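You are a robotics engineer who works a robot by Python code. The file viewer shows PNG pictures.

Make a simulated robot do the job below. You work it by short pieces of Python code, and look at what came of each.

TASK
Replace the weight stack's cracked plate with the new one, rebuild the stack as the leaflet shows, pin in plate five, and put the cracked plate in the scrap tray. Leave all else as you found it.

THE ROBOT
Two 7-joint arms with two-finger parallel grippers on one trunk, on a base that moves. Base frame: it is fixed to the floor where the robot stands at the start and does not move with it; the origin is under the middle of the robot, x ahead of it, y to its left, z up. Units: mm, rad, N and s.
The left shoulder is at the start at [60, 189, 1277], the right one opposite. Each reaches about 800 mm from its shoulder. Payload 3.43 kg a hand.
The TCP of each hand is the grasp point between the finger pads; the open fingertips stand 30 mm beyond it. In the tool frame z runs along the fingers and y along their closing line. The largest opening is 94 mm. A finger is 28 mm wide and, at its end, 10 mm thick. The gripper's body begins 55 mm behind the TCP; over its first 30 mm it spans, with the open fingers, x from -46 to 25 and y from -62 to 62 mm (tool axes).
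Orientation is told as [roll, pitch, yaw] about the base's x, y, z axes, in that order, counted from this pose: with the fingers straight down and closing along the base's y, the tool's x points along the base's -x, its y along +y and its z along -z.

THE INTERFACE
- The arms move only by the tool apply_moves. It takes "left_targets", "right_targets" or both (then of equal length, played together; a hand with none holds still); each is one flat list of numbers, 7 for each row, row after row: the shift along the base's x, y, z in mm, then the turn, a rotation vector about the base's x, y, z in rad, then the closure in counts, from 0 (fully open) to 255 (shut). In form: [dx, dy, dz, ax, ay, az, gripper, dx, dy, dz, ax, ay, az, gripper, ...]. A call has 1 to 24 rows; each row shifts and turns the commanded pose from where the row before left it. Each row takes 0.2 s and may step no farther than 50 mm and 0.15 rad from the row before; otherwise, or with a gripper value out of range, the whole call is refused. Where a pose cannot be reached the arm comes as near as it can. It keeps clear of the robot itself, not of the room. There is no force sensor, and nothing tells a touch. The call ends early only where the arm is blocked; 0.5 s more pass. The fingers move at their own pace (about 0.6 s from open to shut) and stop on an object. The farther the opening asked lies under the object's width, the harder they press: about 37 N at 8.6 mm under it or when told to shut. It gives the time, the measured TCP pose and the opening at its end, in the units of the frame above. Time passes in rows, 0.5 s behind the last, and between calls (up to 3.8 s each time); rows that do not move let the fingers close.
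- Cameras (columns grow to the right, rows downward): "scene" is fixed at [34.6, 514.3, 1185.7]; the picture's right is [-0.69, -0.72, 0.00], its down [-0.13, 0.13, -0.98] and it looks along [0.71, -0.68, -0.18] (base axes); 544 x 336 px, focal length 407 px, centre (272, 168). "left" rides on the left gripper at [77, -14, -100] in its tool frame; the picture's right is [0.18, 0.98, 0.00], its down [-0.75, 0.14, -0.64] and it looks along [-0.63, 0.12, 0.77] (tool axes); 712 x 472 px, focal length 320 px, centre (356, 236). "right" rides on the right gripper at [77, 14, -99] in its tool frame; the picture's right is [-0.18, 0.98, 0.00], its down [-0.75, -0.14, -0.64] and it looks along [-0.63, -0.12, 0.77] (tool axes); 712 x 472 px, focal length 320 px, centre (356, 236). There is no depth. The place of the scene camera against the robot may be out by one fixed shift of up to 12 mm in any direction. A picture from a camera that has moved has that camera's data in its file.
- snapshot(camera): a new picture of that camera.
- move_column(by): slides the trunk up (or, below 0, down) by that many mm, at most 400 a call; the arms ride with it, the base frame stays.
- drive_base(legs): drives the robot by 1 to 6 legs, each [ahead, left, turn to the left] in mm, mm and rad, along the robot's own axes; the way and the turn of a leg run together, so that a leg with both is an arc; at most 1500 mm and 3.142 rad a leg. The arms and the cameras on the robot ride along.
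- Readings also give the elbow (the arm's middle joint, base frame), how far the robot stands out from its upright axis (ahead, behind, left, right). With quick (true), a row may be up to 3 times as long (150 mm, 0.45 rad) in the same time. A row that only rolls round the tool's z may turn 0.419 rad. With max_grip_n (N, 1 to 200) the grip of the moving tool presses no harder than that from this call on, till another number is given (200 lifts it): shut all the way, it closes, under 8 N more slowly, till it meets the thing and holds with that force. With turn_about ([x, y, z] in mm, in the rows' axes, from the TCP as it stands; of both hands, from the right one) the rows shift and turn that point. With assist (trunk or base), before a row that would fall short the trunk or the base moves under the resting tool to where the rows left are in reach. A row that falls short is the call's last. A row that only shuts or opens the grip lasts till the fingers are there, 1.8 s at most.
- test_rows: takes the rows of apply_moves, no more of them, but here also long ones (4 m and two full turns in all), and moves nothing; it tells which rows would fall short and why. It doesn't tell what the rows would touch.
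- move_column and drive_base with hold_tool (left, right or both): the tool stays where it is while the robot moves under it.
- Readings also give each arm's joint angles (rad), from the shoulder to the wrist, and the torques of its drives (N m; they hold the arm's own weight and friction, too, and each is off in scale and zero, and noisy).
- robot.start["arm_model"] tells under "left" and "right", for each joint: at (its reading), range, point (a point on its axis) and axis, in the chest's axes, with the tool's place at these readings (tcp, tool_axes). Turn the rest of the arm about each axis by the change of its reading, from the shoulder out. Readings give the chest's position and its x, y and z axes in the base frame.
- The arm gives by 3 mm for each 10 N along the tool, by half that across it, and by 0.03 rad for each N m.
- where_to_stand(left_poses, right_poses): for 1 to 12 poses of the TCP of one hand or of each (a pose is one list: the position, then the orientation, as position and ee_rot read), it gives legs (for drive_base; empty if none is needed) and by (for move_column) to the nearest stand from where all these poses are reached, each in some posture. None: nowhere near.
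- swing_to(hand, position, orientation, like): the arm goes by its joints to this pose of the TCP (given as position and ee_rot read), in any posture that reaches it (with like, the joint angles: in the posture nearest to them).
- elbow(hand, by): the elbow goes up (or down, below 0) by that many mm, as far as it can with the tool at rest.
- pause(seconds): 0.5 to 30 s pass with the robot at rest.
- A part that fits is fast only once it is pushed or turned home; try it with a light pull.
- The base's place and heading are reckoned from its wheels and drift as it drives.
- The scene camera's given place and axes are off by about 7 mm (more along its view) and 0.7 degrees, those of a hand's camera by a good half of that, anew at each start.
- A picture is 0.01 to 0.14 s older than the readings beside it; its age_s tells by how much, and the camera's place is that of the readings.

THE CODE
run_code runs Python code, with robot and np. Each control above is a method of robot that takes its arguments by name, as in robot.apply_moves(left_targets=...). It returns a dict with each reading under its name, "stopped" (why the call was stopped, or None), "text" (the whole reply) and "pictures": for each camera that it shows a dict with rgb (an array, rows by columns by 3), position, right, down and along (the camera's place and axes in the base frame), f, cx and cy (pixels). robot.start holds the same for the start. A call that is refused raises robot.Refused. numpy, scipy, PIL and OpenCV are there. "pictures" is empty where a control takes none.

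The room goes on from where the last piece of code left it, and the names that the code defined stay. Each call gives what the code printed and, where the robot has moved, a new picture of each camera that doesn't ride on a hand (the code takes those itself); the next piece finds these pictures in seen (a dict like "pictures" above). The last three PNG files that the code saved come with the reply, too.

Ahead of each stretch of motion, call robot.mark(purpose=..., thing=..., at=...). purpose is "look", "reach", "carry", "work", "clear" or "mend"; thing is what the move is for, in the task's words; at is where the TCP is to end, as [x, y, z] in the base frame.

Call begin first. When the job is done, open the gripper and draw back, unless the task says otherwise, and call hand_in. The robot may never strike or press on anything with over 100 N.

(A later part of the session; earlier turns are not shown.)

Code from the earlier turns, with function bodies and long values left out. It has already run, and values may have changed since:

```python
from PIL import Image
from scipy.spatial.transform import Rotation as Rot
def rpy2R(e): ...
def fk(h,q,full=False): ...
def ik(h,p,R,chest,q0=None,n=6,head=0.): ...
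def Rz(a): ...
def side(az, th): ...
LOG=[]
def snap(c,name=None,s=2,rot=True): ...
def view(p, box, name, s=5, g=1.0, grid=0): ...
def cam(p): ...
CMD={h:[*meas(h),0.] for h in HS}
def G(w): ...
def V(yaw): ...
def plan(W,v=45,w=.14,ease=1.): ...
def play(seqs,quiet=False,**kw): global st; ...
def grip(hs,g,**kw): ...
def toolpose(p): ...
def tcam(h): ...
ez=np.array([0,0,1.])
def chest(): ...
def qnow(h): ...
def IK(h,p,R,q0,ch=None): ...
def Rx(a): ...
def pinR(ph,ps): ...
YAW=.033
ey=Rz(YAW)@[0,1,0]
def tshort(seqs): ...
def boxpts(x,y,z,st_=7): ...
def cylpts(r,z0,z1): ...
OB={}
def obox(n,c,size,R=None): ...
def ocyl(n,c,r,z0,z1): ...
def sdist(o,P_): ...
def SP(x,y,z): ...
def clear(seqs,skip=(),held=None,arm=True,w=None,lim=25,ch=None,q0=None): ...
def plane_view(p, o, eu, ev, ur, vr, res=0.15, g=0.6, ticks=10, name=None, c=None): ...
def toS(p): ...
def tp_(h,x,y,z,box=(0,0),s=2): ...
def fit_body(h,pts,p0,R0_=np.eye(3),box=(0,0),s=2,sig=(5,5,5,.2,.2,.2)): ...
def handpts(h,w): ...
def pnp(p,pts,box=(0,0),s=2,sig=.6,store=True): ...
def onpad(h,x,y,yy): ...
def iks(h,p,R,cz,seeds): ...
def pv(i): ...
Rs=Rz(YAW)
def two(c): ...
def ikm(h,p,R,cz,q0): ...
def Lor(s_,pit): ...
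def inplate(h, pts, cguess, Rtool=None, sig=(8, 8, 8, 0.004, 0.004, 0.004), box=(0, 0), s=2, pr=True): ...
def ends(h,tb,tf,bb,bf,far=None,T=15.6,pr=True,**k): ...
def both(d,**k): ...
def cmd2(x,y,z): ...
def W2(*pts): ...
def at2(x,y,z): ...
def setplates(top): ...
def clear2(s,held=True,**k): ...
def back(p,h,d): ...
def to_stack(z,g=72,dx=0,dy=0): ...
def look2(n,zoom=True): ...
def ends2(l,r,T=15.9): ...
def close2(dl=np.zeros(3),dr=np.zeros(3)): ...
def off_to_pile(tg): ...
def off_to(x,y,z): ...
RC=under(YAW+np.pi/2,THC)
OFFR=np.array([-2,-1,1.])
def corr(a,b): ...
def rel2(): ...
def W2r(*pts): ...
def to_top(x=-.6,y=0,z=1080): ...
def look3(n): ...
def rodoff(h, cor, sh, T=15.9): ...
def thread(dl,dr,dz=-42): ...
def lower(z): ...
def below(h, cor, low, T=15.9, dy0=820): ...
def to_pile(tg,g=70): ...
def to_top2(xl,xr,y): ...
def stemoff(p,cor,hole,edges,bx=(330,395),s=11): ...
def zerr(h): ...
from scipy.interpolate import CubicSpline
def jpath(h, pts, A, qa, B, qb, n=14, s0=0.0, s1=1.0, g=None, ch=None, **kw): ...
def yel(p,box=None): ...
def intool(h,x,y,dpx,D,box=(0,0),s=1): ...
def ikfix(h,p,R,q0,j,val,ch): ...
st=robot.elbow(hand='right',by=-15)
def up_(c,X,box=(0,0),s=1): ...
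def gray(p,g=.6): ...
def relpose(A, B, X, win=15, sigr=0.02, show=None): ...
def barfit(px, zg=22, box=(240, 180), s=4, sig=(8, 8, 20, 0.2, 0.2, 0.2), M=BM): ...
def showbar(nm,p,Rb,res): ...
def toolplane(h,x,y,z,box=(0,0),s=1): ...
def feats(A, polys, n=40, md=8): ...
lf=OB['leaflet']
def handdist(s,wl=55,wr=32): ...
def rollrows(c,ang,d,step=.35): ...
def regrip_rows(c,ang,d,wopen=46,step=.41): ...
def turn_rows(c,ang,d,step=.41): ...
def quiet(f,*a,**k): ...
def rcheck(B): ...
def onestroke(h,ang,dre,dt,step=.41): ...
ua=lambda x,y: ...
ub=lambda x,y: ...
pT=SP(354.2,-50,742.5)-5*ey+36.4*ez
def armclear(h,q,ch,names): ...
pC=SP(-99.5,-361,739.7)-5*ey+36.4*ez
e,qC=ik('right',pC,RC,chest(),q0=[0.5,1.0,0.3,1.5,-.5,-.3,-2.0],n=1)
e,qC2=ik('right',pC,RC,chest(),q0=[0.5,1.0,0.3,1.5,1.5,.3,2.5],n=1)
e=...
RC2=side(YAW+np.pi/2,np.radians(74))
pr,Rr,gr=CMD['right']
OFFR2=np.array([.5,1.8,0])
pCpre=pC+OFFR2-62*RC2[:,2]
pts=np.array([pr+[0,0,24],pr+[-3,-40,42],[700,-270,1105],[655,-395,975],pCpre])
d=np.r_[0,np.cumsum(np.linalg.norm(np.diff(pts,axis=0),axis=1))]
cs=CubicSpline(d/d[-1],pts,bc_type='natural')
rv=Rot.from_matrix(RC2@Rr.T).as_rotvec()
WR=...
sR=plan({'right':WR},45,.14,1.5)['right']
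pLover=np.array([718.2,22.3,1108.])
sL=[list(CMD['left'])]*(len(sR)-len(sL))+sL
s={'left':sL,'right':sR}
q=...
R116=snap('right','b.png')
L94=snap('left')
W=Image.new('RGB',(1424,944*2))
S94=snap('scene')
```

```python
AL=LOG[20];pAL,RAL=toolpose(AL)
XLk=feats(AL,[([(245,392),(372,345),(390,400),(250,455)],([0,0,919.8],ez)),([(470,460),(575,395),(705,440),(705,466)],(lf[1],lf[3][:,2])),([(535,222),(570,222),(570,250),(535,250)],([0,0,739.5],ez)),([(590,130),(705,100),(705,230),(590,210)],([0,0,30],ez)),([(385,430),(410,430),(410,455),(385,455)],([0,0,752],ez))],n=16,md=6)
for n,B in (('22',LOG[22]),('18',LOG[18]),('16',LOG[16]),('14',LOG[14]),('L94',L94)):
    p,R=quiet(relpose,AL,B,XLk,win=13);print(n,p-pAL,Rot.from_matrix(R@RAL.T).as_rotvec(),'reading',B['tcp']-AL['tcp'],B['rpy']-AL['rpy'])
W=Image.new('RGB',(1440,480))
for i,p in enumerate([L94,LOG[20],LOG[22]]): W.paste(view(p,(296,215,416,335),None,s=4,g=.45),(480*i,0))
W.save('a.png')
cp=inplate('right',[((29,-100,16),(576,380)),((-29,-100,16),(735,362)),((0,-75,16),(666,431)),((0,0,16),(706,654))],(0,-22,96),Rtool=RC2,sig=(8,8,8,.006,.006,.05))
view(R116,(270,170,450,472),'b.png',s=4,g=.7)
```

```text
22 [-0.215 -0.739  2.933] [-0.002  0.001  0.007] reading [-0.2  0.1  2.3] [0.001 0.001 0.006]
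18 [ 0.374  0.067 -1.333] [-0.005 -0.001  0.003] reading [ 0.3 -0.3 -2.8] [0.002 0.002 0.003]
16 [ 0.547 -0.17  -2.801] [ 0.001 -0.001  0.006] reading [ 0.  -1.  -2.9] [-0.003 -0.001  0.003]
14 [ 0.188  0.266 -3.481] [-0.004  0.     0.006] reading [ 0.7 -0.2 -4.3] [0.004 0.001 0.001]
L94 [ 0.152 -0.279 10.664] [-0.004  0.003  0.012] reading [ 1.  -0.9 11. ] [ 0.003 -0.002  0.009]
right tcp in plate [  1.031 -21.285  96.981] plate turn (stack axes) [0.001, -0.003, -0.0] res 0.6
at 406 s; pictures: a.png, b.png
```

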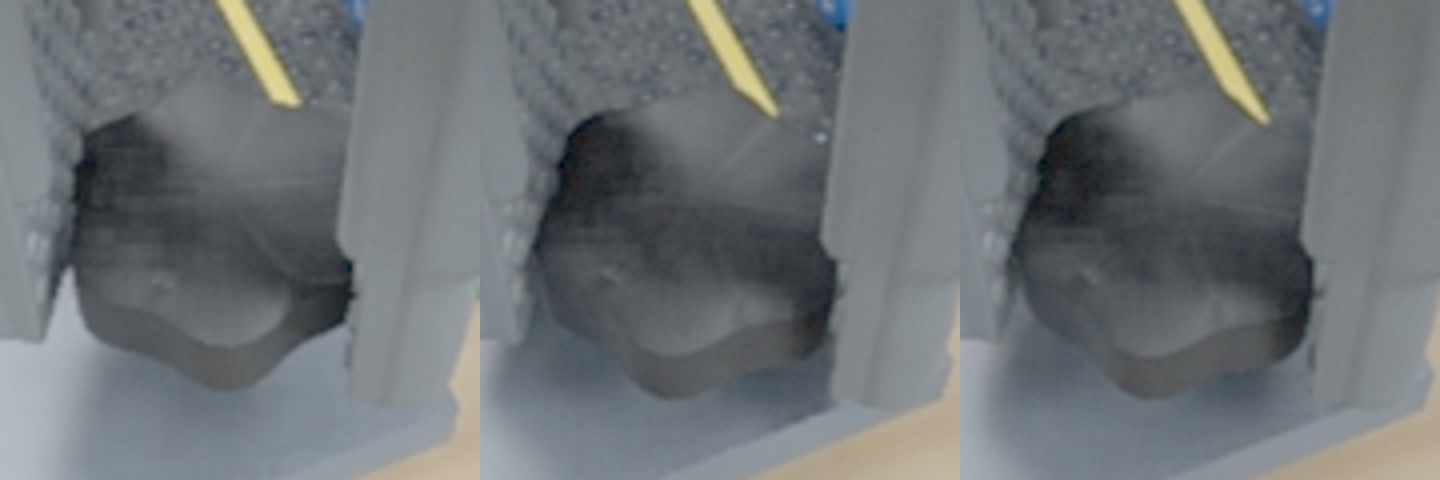

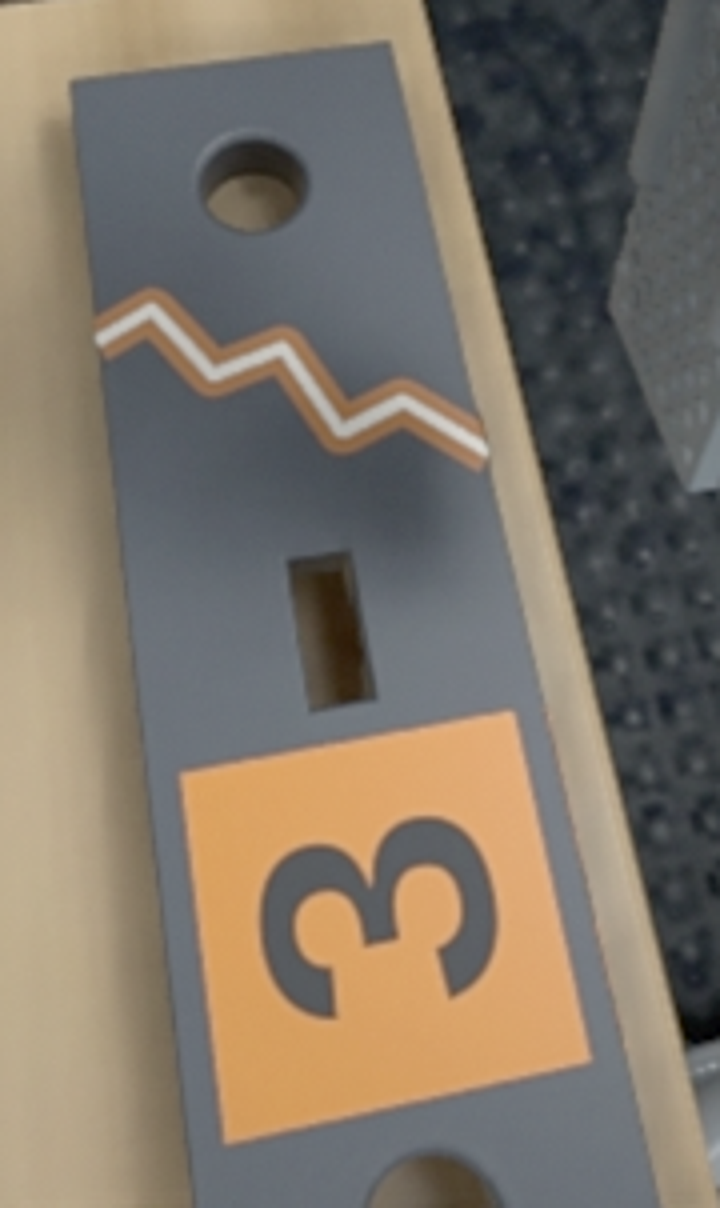

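```python
pr,Rr,gr=CMD['right'];pl,Rl,gl=CMD['left']
pCg=pr+Rs@(np.array([0,-5,36.6])-cp)
s=plan({'left':[dict(p=pl+[.5,-.1,-6],v=4),dict(p=pl+[.5,-.1,-12.7],v=3)],'right':[dict(p=pr+(pCg-pr)*.7,v=18),dict(p=pCg,v=10,g=G(72))]},ease=.6)
play(s)
R117=snap('right','b.png');L95=snap('left')
p,R=quiet(relpose,AL,L95,XLk,win=13);print(p-pAL,Rot.from_matrix(R@RAL.T).as_rotvec())
W=Image.new('RGB',(1440,720))
for i,p in enumerate([L95,LOG[20]]): W.paste(view(p,(266,200,446,380),None,s=4,g=.5),(720*i,0))
W.save('a.png')
S95=snap('scene');view(S95,(190,120,290,190),'s.png',s=11,g=.7)
```

```text
left p [ 715.7   23.6 1099.7] err [-3.   1.4  4.4] rerr [0.0, 0.004, 0.002] w 31.4 q [-0.31, 0.48, 0.19, 1.9, 0.01, 0.58, 2.91] tq [-0.01, -5.06, -4.04, -2.65, 0.07, -0.03, -0.13]
right p [ 630.3 -420.6  774.5] err [-1.226 -1.178 -0.817] rerr [0.001, 0.0, -0.0] w 76.0 q [0.72, 1.23, 0.7, 1.05, 0.54, 0.4, 0.3] tq [-0.61, -13.61, -4.76, -1.28, -0.05, 0.47, -0.01]
clock 407.8 chest [301.7, -49.5, 1269.5]
[ 0.936 -0.781  1.646] [-0.004  0.004  0.012]
at 408 s; pictures: scene, b.png, a.png, s.png
```

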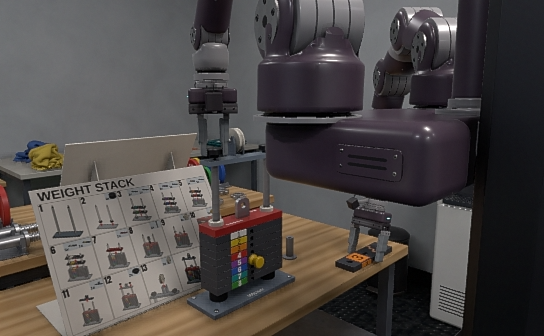

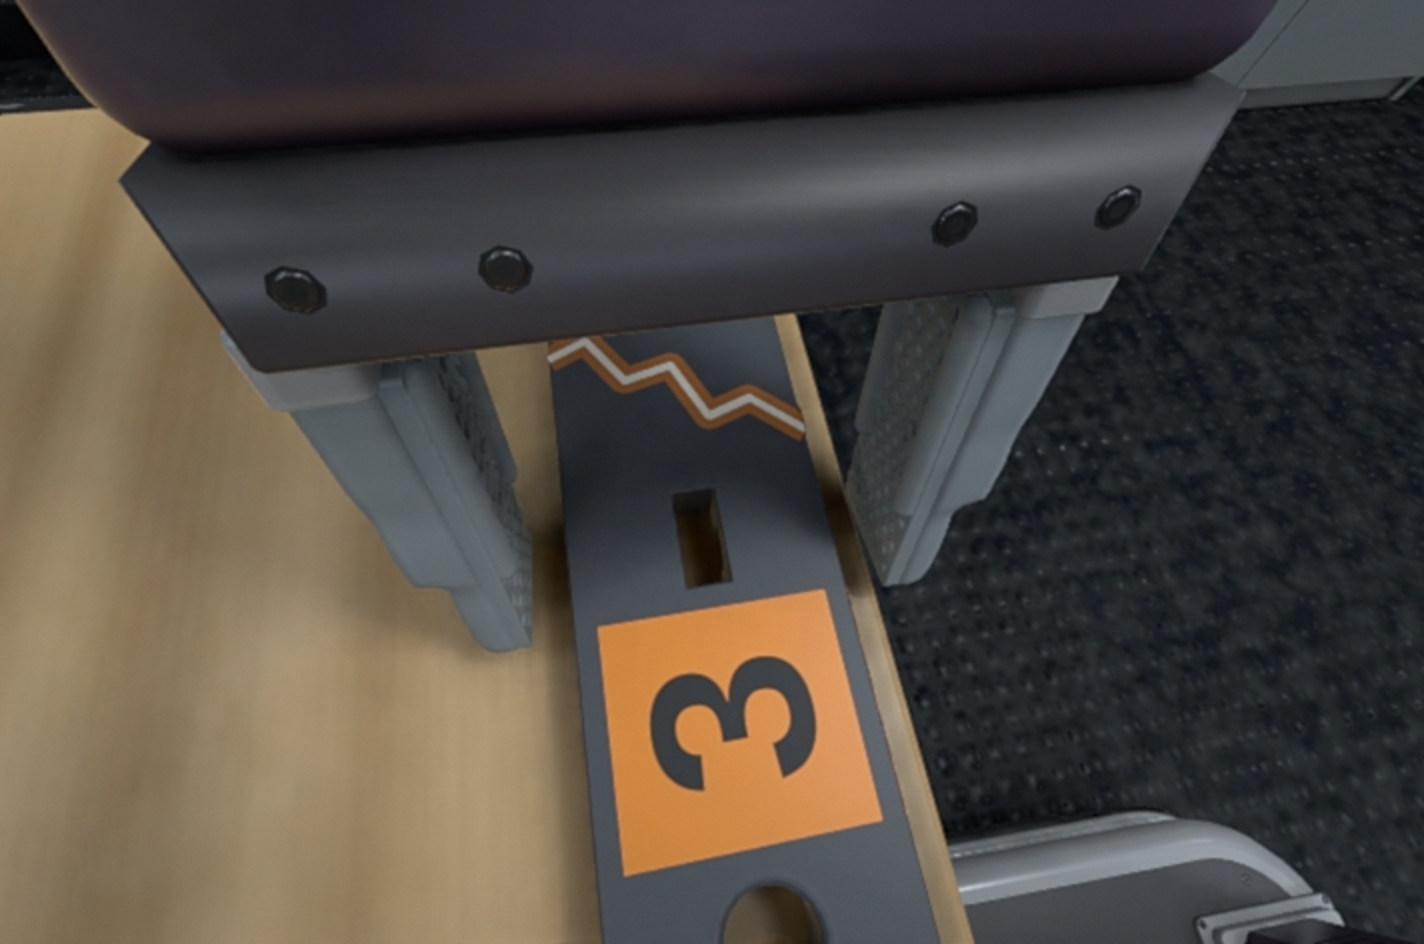

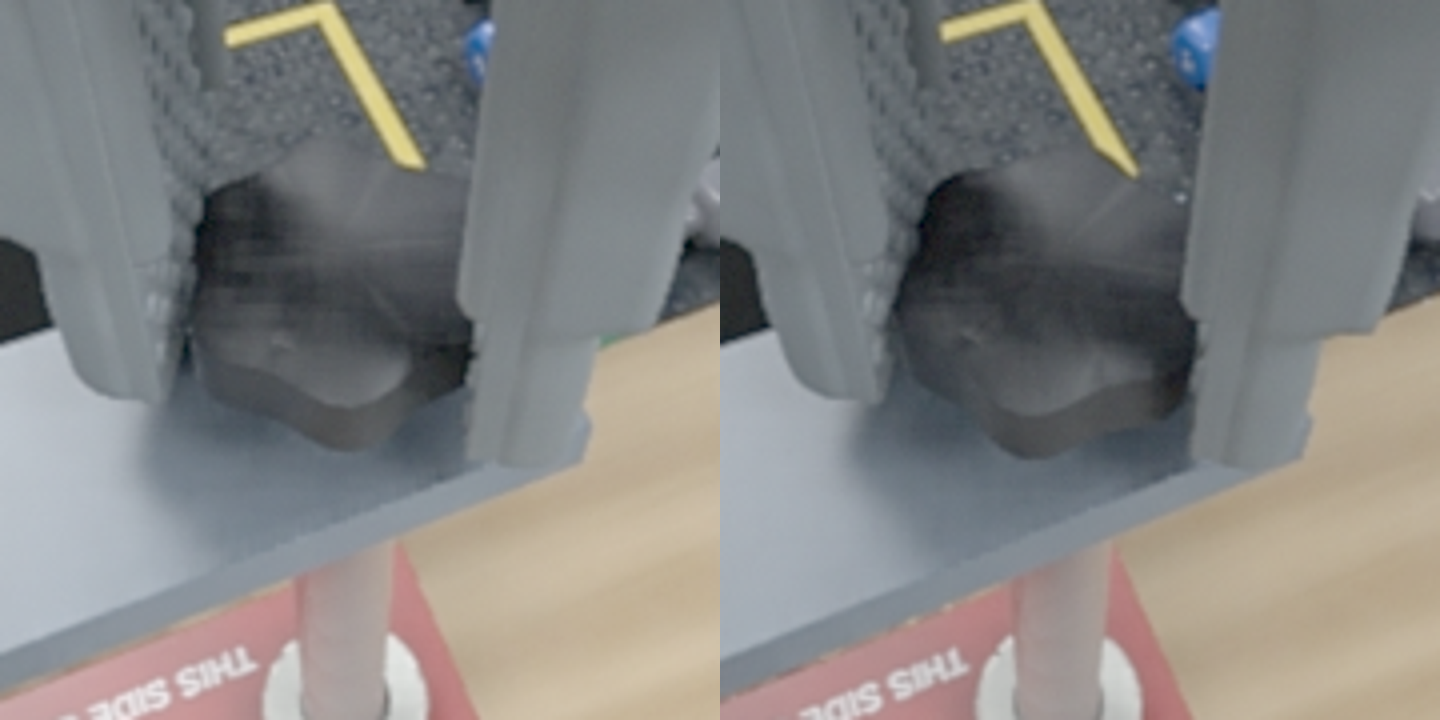

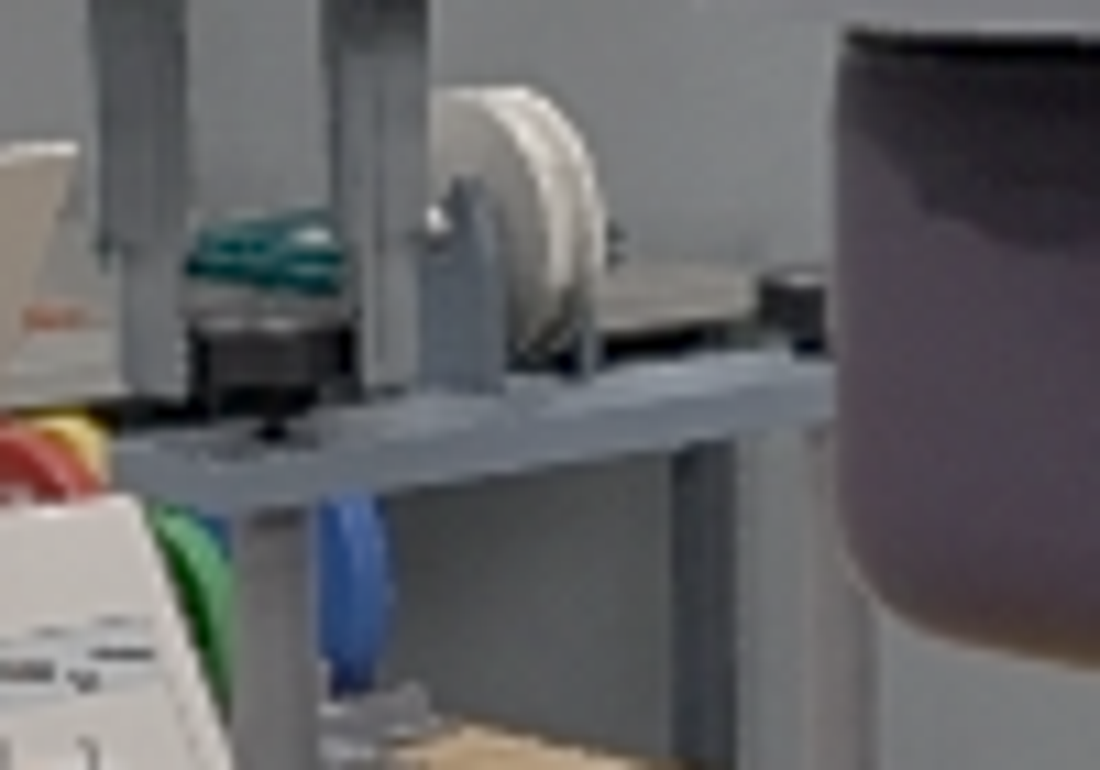

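```python
c116=cam(R116);Xp=[]
for (x,y) in [(630,726),(796,695),(835,870),(651,911),(684,619),(716,616),(727,690),(694,695)]:
    # label and slot corners in the plate's frame, from the picture above the plate
    c=tcam('right');u=712-x/2;v=472-y/2;d=c['along']+c['right']*(u-356)/c['f']+c['down']*(v-236)/c['f']
    Q=Rs.T@RC2;o=cp+Q@c['position'];d=Q@d;Xp.append(o+d*(16-o[2])/d[2])
Xp=np.array(Xp);print(np.round(Xp,1))
px117=[(598,627),(826,589),(883,820),(624,876),(671,494),(715,488),(733,580),(686,588)]
cp2=inplate('right',list(zip(Xp,px117)),(0,-5,36),Rtool=RC2,sig=(8,8,8,.006,.006,.05))
pr,Rr,gr=CMD['right'];pl,Rl,gl=CMD['left']
dr=Rs@((np.array([0,-5,36.4])-cp2)*np.array([1,1,1]));print(dr);assert np.linalg.norm(dr)<3
robot.mark(purpose='work',thing='left knob',at=[717.,24.,1093.])
sL=[[pl,Rz(-.1)@Rl,255]];sL+=rollrows(sL[0],-5.6,[-.5,.4,-.2],.33)
sR=[[pr+dr,Rr,gr]]*2+[[pr+dr,Rr,255]]*(len(sL)-2)
play({'left':sL,'right':sR})
L96=snap('left','b.png');R118=snap('right')
S96=snap('scene');view(S96,(190,120,290,190),'s.png',s=11,g=.7)
view(R118,(230,150,490,472),'a.png',s=3,g=.7)
```

```text
[[ 24.8  16.   16. ]
 [-23.7  16.2  16. ]
 [-23.7  60.7  16. ]
 [ 25.2  60.5  16. ]
 [  4.9 -11.   16. ]
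 [ -4.8 -10.3  16. ]
 [ -4.1  11.3  16. ]
 [  5.6  11.   16. ]]
right tcp in plate [ 0.271 -4.625 35.92 ] plate turn (stack axes) [-0.003, 0.001, 0.003] res 1.0
[-0.259 -0.383  0.48 ]
left p [ 717.    24.  1098.3] err [-1.2  1.4  3.2] rerr [-0.004, -0.001, 0.004] w 31.4 q [-0.31, 0.43, 0.27, 1.87, 0.01, 0.57, -2.79] tq [0.92, -5.03, -4.4, -2.13, -0.43, 0.93, -0.01]
right p [ 631.2 -422.3  774.9] err [-0.068 -2.495 -0.897] rerr [0.002, 0.0, -0.001] w 58.1 q [0.72, 1.23, 0.7, 1.05, 0.54, 0.4, 0.29] tq [-0.25, -15.02, -5.0, -1.32, 0.09, 0.78, 0.09]
clock 412.3 chest [301.8, -50.1, 1270.4]
at 412 s; pictures: scene, b.png, s.png, a.png
```

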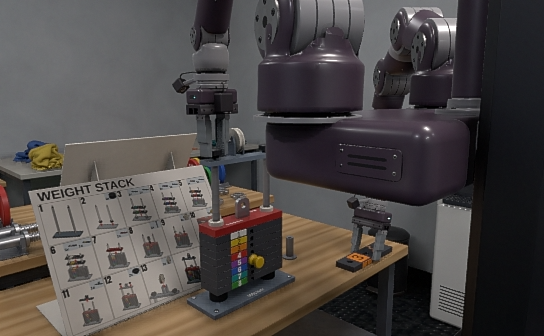

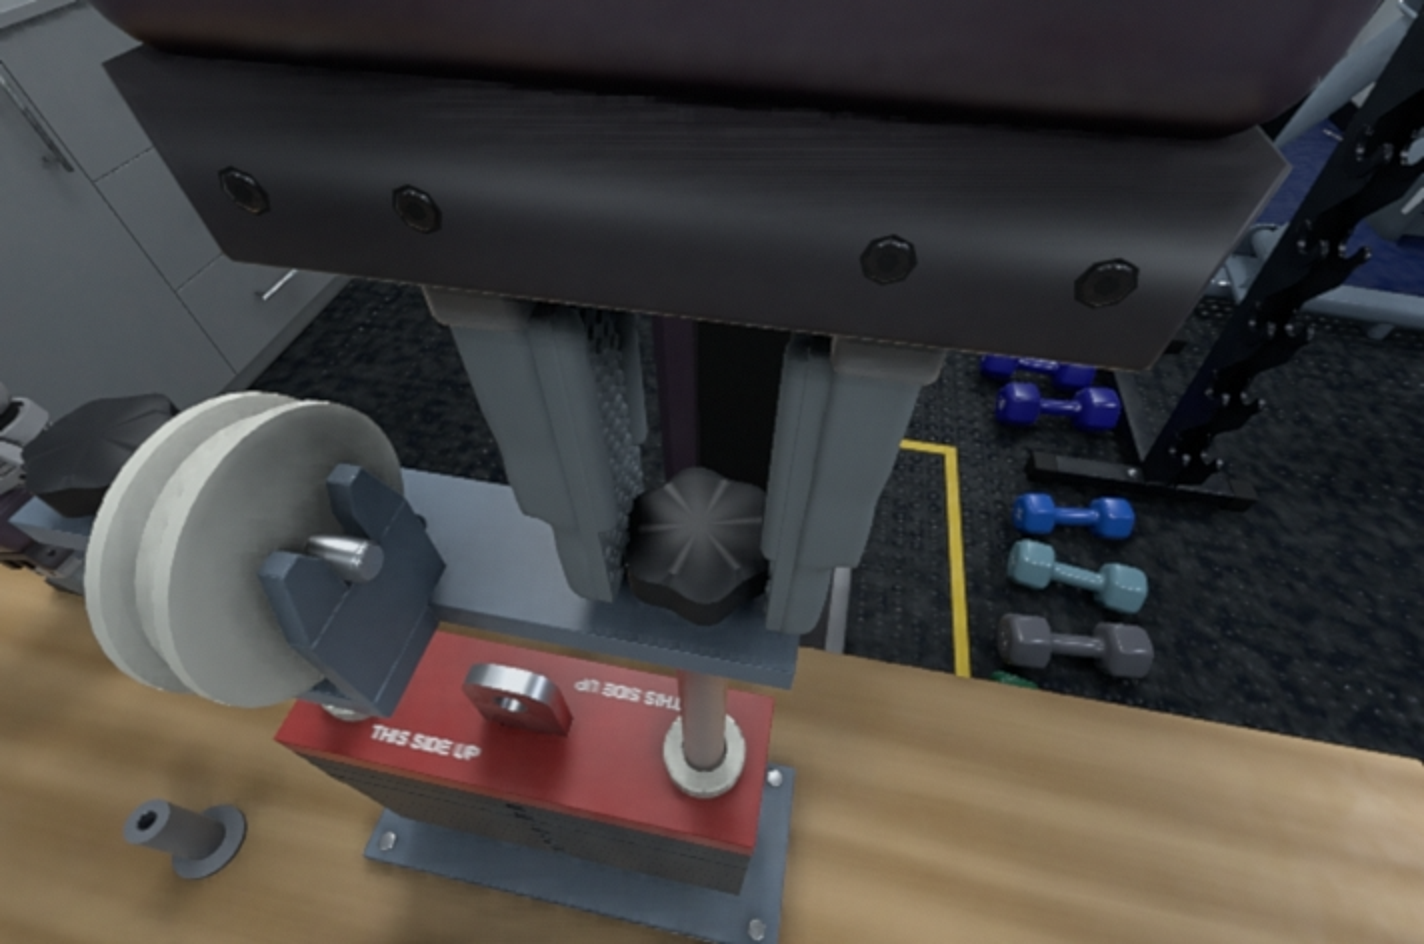

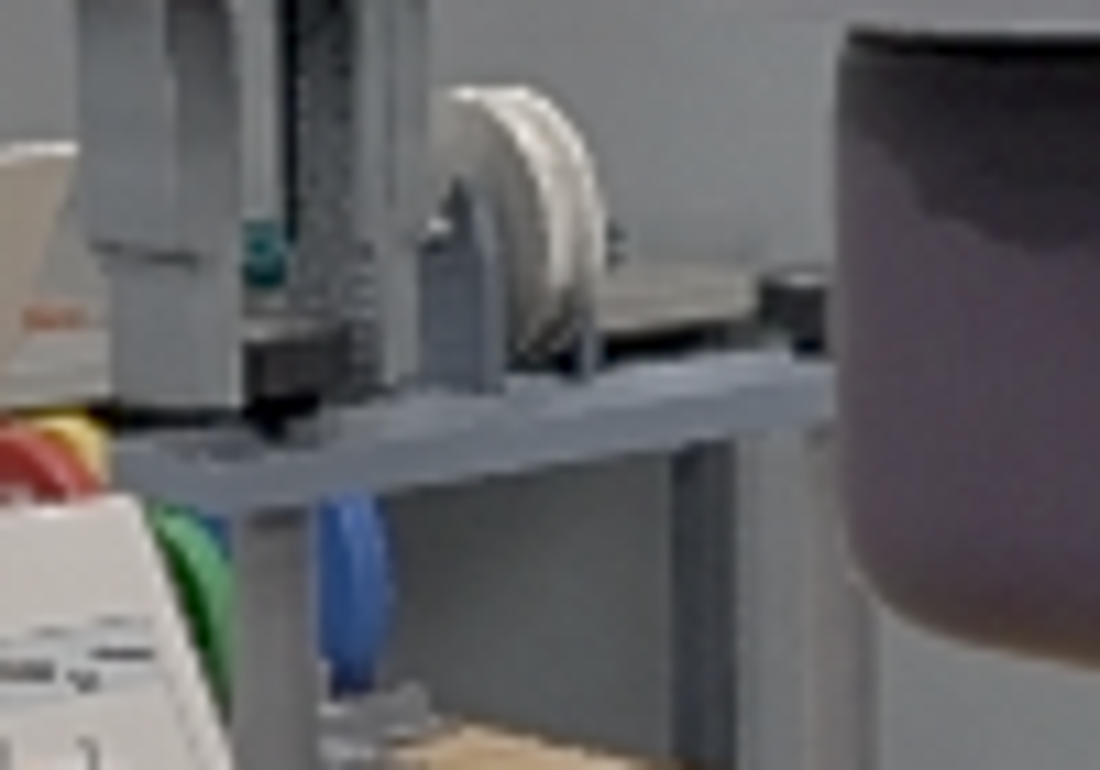

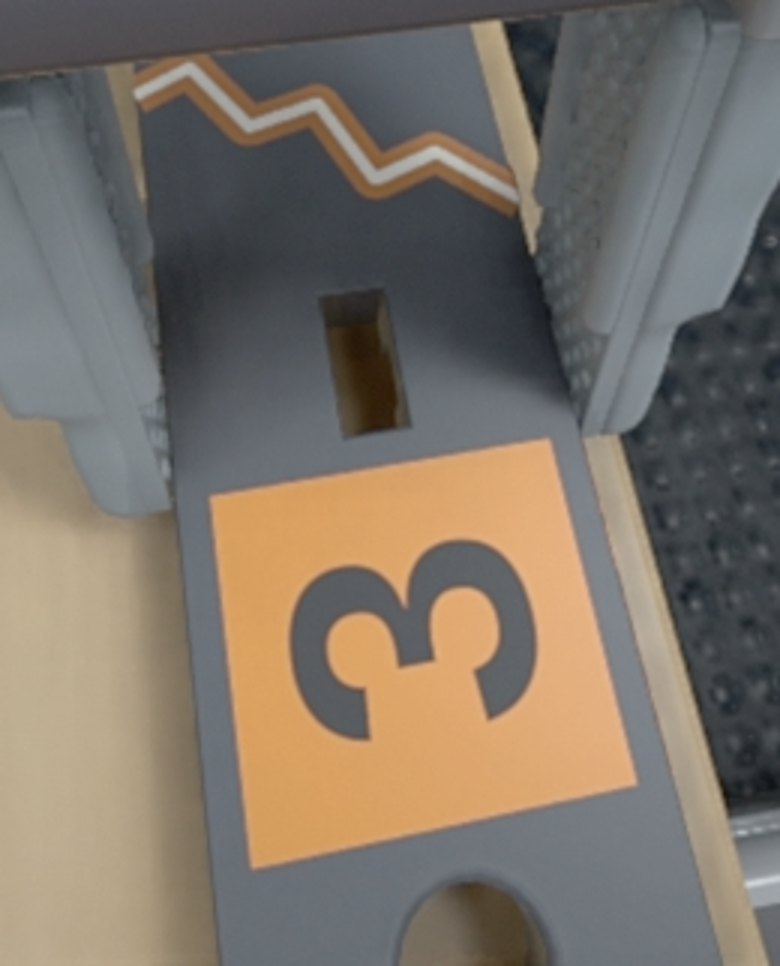

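```python
h='left'
A10=LOG[10];p10,R10_=toolpose(A10)
XL10=feats(A10,[([(145,372),(215,320),(380,350),(375,415)],([0,0,919.8],ez)),([(500,180),(580,180),(580,340),(500,340)],([0,0,40],ez)),([(185,405),(205,405),(205,432),(185,432)],([0,0,752],ez)),([(368,455),(390,455),(390,470),(368,470)],([0,0,752],ez)),([(60,395),(125,395),(125,440),(60,440)],([0,0,770],ez))],n=16,md=6)
p,R=quiet(relpose,A10,L96,XL10,win=13);print('vs seated',p-p10,Rot.from_matrix(R@R10_.T).as_rotvec())
def stroke2(h,back_,ang,dre,dt):
    q=regrip_rows(CMD[h],back_,dre);q.append([q[-1][0],q[-1][1],255]);play({h:q},quiet=True)
    play({h:turn_rows(CMD[h],ang,dt,.41)})
LS=[]
for k,(b_,dre) in enumerate([(5.7,[-.3,.2,1.9]),(5.85,[0,0,0]),(5.85,[0,0,.2])]):
    stroke2(h,b_,-5.85,dre,[0,0,-1.35]);LS.append(snap('left'))
    p,R=quiet(relpose,A10,LS[-1],XL10,win=13);print('vs seated',p-p10,Rot.from_matrix(R@R10_.T).as_rotvec())
    if abs(st['left_joint torques'][6])>.2 or abs(st['left_position'][2]-CMD[h][0][2])>3: break
W=Image.new('RGB',(1440,960))
for i,p in enumerate(LS): W.paste(view(p,(276,205,426,355),None,s=3.2,g=.5),(480*i,0))
for i,p in enumerate([L96,LS[-1],A10]): W.paste(view(p,(0,170,120,290),None,s=4,g=.5),(480*i,480))
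W.save('a.png')
S97=snap('scene');view(S97,(190,120,290,190),'s.png',s=11,g=.7)
```

```text
vs seated [ 0.708 -0.382  4.899] [-0.001 -0.001  0.006]
left p [ 713.6   23.  1095.7] err [-4.3   0.2   0.05] rerr [-0.003, 0.003, 0.003] w 31.5 q [-0.31, 0.39, 0.38, 1.8, 0.01, 0.57, -2.94] tq [0.88, -6.33, -5.97, -4.57, -0.3, 0.11, -0.08]
clock 420.8 chest [301.5, -49.5, 1275.8]
vs seated [-1.479 -0.86   3.053] [ 0.002  0.003 -0.145]
left p [ 713.8   23.4 1095.3] err [-4.1  0.6  1. ] rerr [0.0, 0.003, -0.003] w 31.4 q [-0.31, 0.37, 0.45, 1.76, 0.0, 0.56, -2.94] tq [1.18, -7.72, -6.92, -5.61, -0.37, -0.37, -0.09]
clock 429.3 chest [302.7, -50.6, 1280.1]
vs seated [-2.062 -1.725  0.569] [ 0.004  0.003 -0.149]
left p [ 713.5   24.5 1094. ] err [-4.4   1.7   0.85] rerr [-0.003, 0.005, -0.001] w 31.7 q [-0.31, 0.35, 0.49, 1.73, 0.01, 0.57, -2.95] tq [2.08, -7.04, -6.28, -4.83, -0.34, -0.67, -0.1]
clock 437.6 chest [302.2, -51.0, 1280.1]
vs seated [-2.1   -1.652  0.268] [ 0.002  0.004 -0.145]
at 438 s; pictures: scene, a.png, s.png
```

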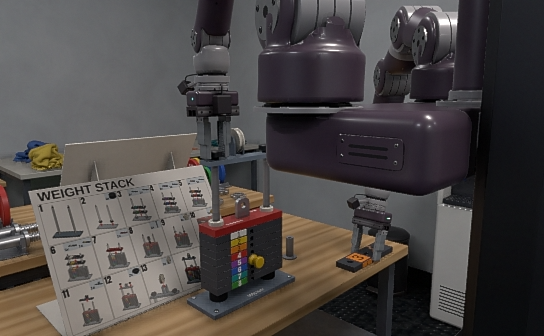

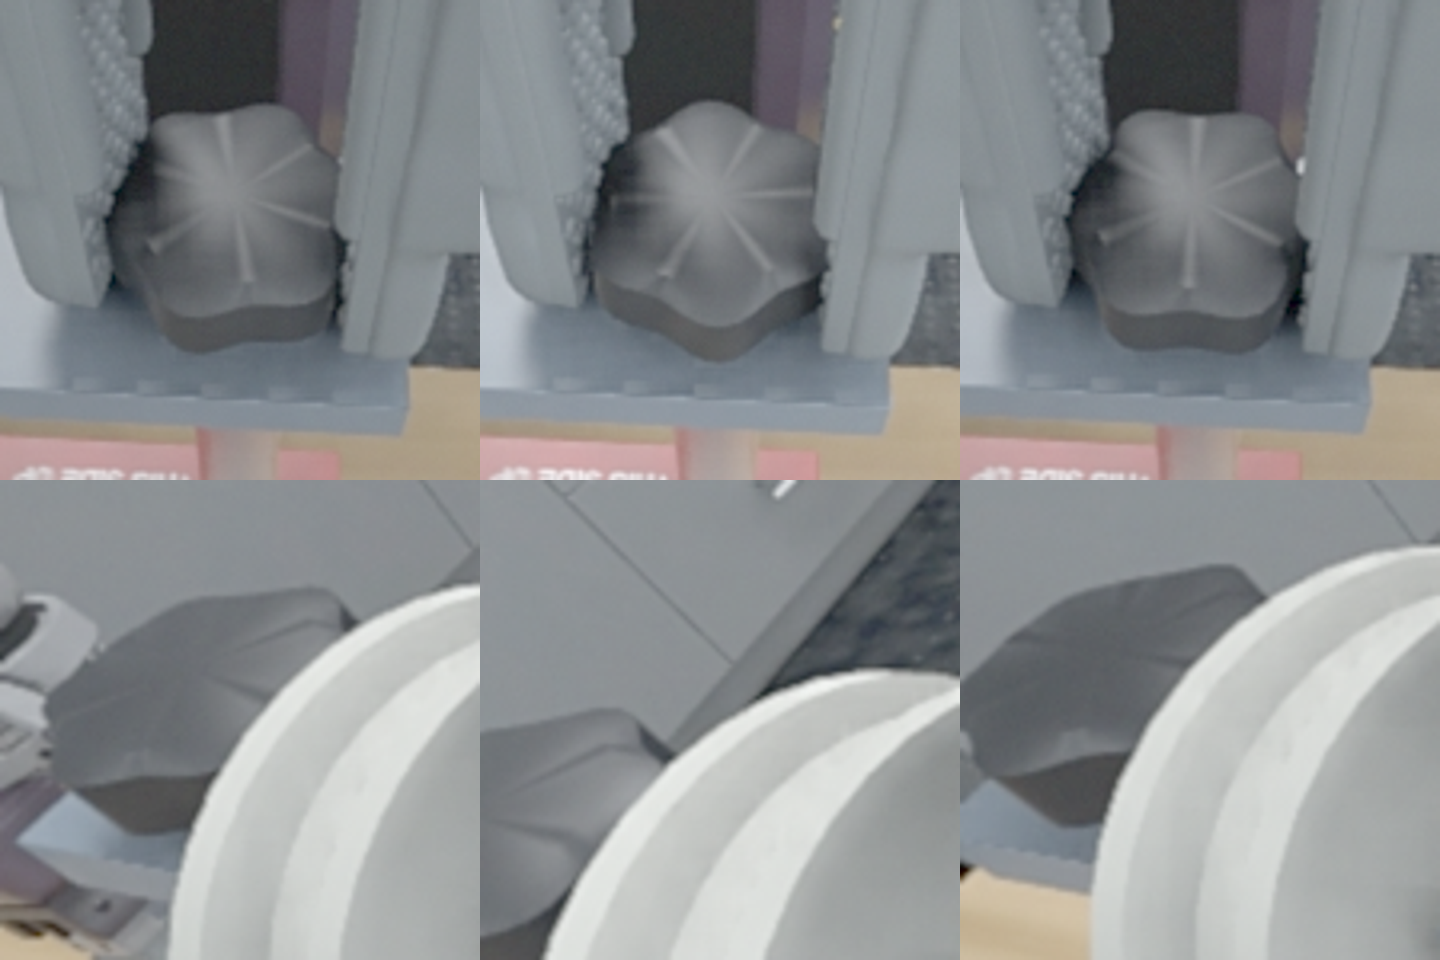

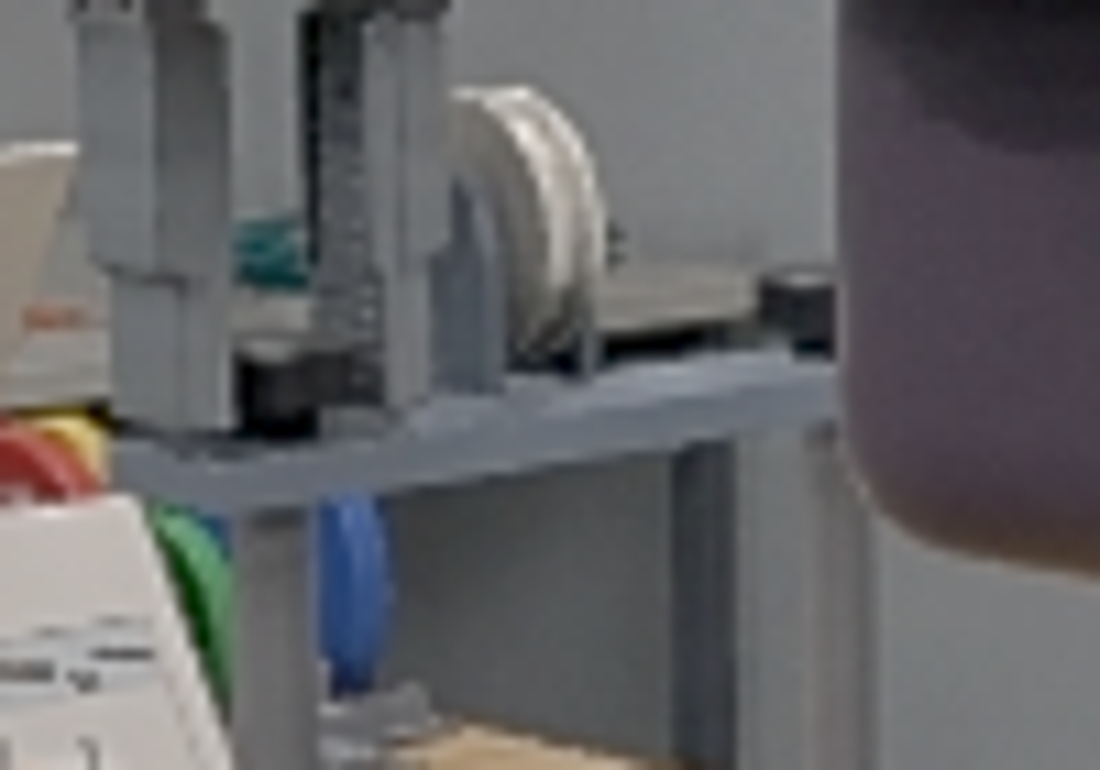

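```python
h='left'
q=regrip_rows(CMD[h],5.6,[0,.2,.4]);q.append([q[-1][0],q[-1][1],255]);play({h:q},quiet=True)
L100=snap('left')
q=turn_rows(CMD[h],-2.9,[0,0,-.7],.38);q=q[:-1]
c=q[-1];done=Rot.from_matrix(c[1]@CMD[h][1].T).as_rotvec()[2];rest=-3.9-done;print(done,rest)
q+=[[c[0],Rz(rest*x)@c[1],255] for x in (.24,.46,.65,.81,.93,1)]
play({h:q});L101=snap('left')
W=Image.new('RGB',(1440,720))
for i,p in enumerate([L100,L101]): W.paste(view(p,(276,205,426,355),None,s=4.8,g=.5),(720*i,0))
W.save('a.png')
```

```text
-2.7268749999999997 -1.1731250000000002
left p [ 715.3   22.6 1094. ] err [-2.6  -0.4   1.15] rerr [-0.004, -0.003, 0.021] w 31.4 q [-0.31, 0.35, 0.51, 1.72, 0.01, 0.55, -1.22] tq [1.33, -5.78, -4.8, -1.31, -1.03, 1.69, -0.96]
clock 445.8 chest [303.3, -51.6, 1285.3]
at 446 s; pictures: scene, a.png
```

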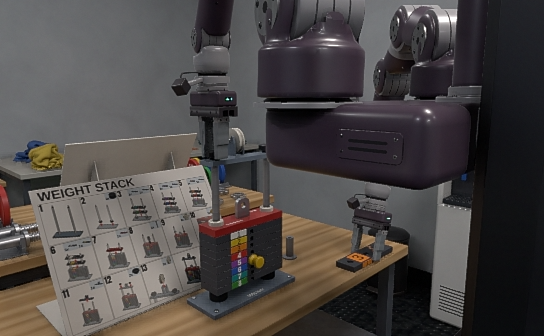

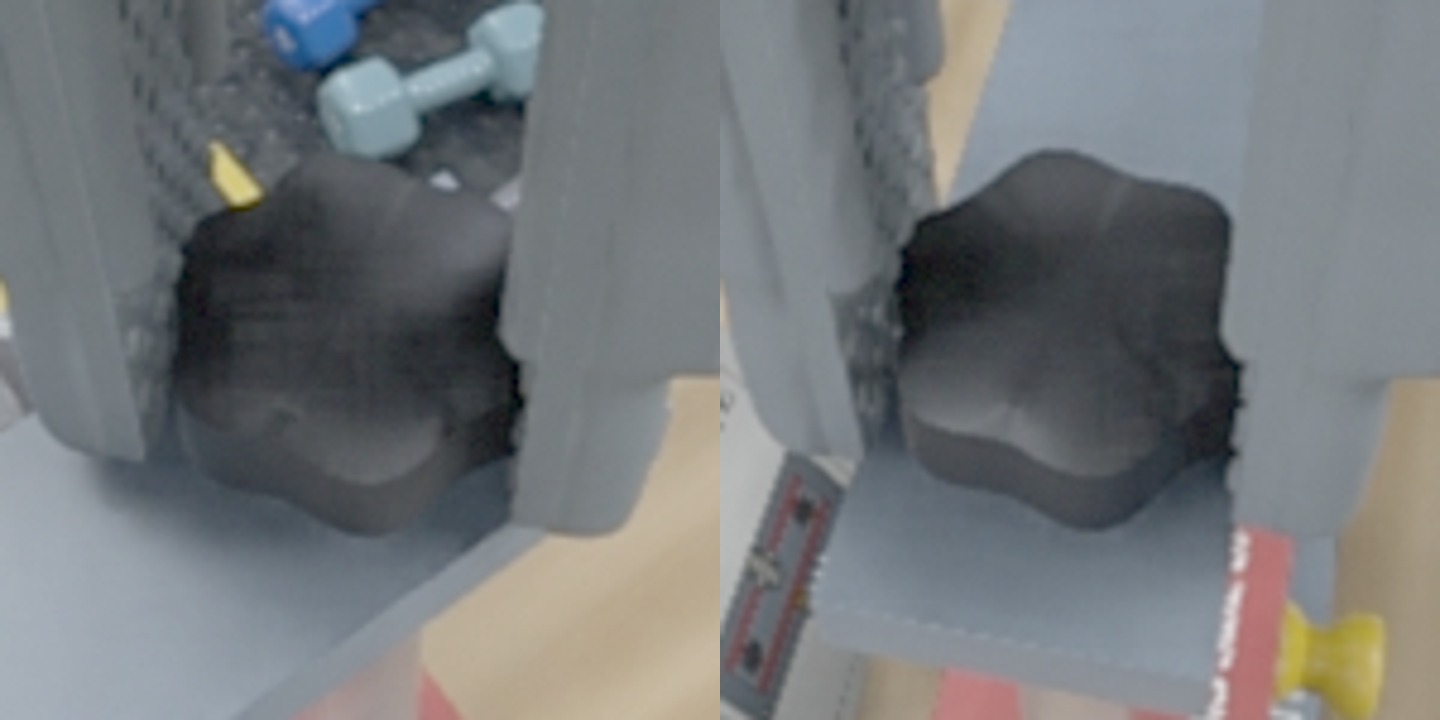

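```python
OB['knobLs']=('c',np.array([716.9,23.7]),18,(1059,1077));OB.pop('cracked',None)
pr,Rr,gr=CMD['right'];pl,Rl,gl=CMD['left']
pLpark=np.array([690,150,1140.]);pCarry=np.array([690,-350,890.])
print(ik('left',pLpark,Rl,np.array([303,-50,1190.]),q0=qnow('left'),n=1),ik('right',pCarry,RC2,np.array([303,-50,1190.]),q0=qnow('right'),n=1))
Q=RC2.T@Rs;PLH=(boxpts((-29,29),(-100,100),(0,16))-np.array([0,-5,36.4]))@Q.T
CMD['left'][2]=G(48)
s=plan({'left':[dict(p=pl+[0,2,26],v=16,r=10),dict(p=pLpark,v=26)],'right':[dict(p=pr+[0,0,12],v=7),dict(p=pr+[4,4,70],v=16,r=25),dict(p=pCarry,v=20)]},ease=1.5)
CMD['left'][2]=gl
clear({'left':s['left']},w=48,lim=30);clear({'right':s['right']},held=PLH,lim=40,skip=['table'])
robot.mark(purpose='clear',thing='left knob',at=[float(x) for x in pLpark])
grip('left',G(48),quiet=True);L102=snap('left')
robot.mark(purpose='carry',thing='cracked plate',at=[float(x) for x in pT])
play(s)
R119=snap('right','b.png');L103=snap('left')
S103=snap('scene');S0=robot.start['pictures']['scene'];S0=dict(S0);S0['hand']='scene'
W=Image.new('RGB',(1440,1440))
for i,p in enumerate([S103,S0]): W.paste(view(p,(180,120,300,330),None,s=6,g=.75),(720*i,0))
W.save('a.png')
```

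```text
(np.float64(0.00044765572062491275), array([ 0.033,  0.02 ,  0.356,  1.858, -0.   ,  0.908, -1.583])) (np.float64(0.000560302655086856), array([0.471, 0.623, 0.644, 1.565, 0.521, 0.506, 0.585]))
left 12 rows; near: {'finger/knobLs': (5.1, 2), 'finger/bar': (8.1, 1), 'finger/rodL': (15.3, 1)} ik 0.0 [0.04, 0.15, 0.5, 1.9, -0.0, 0.6, -1.59]
right 12 rows; near: {} ik 0.0 [0.47, 0.88, 0.74, 1.32, 0.64, 0.42, 0.46]
left p [ 686.2  151.6 1140.3] err [-3.8  1.6  0.3] rerr [-0.002, -0.003, 0.005] w 47.4 q [0.04, 0.13, 0.51, 1.91, 0.01, 0.6, -1.59] tq [-0.84, -5.4, -6.05, -4.92, -0.04, 0.05, 0.0]
right p [ 689.8 -352.4  889.7] err [-0.2 -2.4 -0.3] rerr [0.002, 0.003, -0.001] w 58.2 q [0.48, 0.88, 0.73, 1.32, 0.62, 0.43, 0.47] tq [0.12, -16.99, -7.5, -2.45, 0.29, 1.2, -0.06]
clock 449.5 chest [304.7, -49.5, 1286.2]
at 449 s; pictures: scene, b.png, a.png
```

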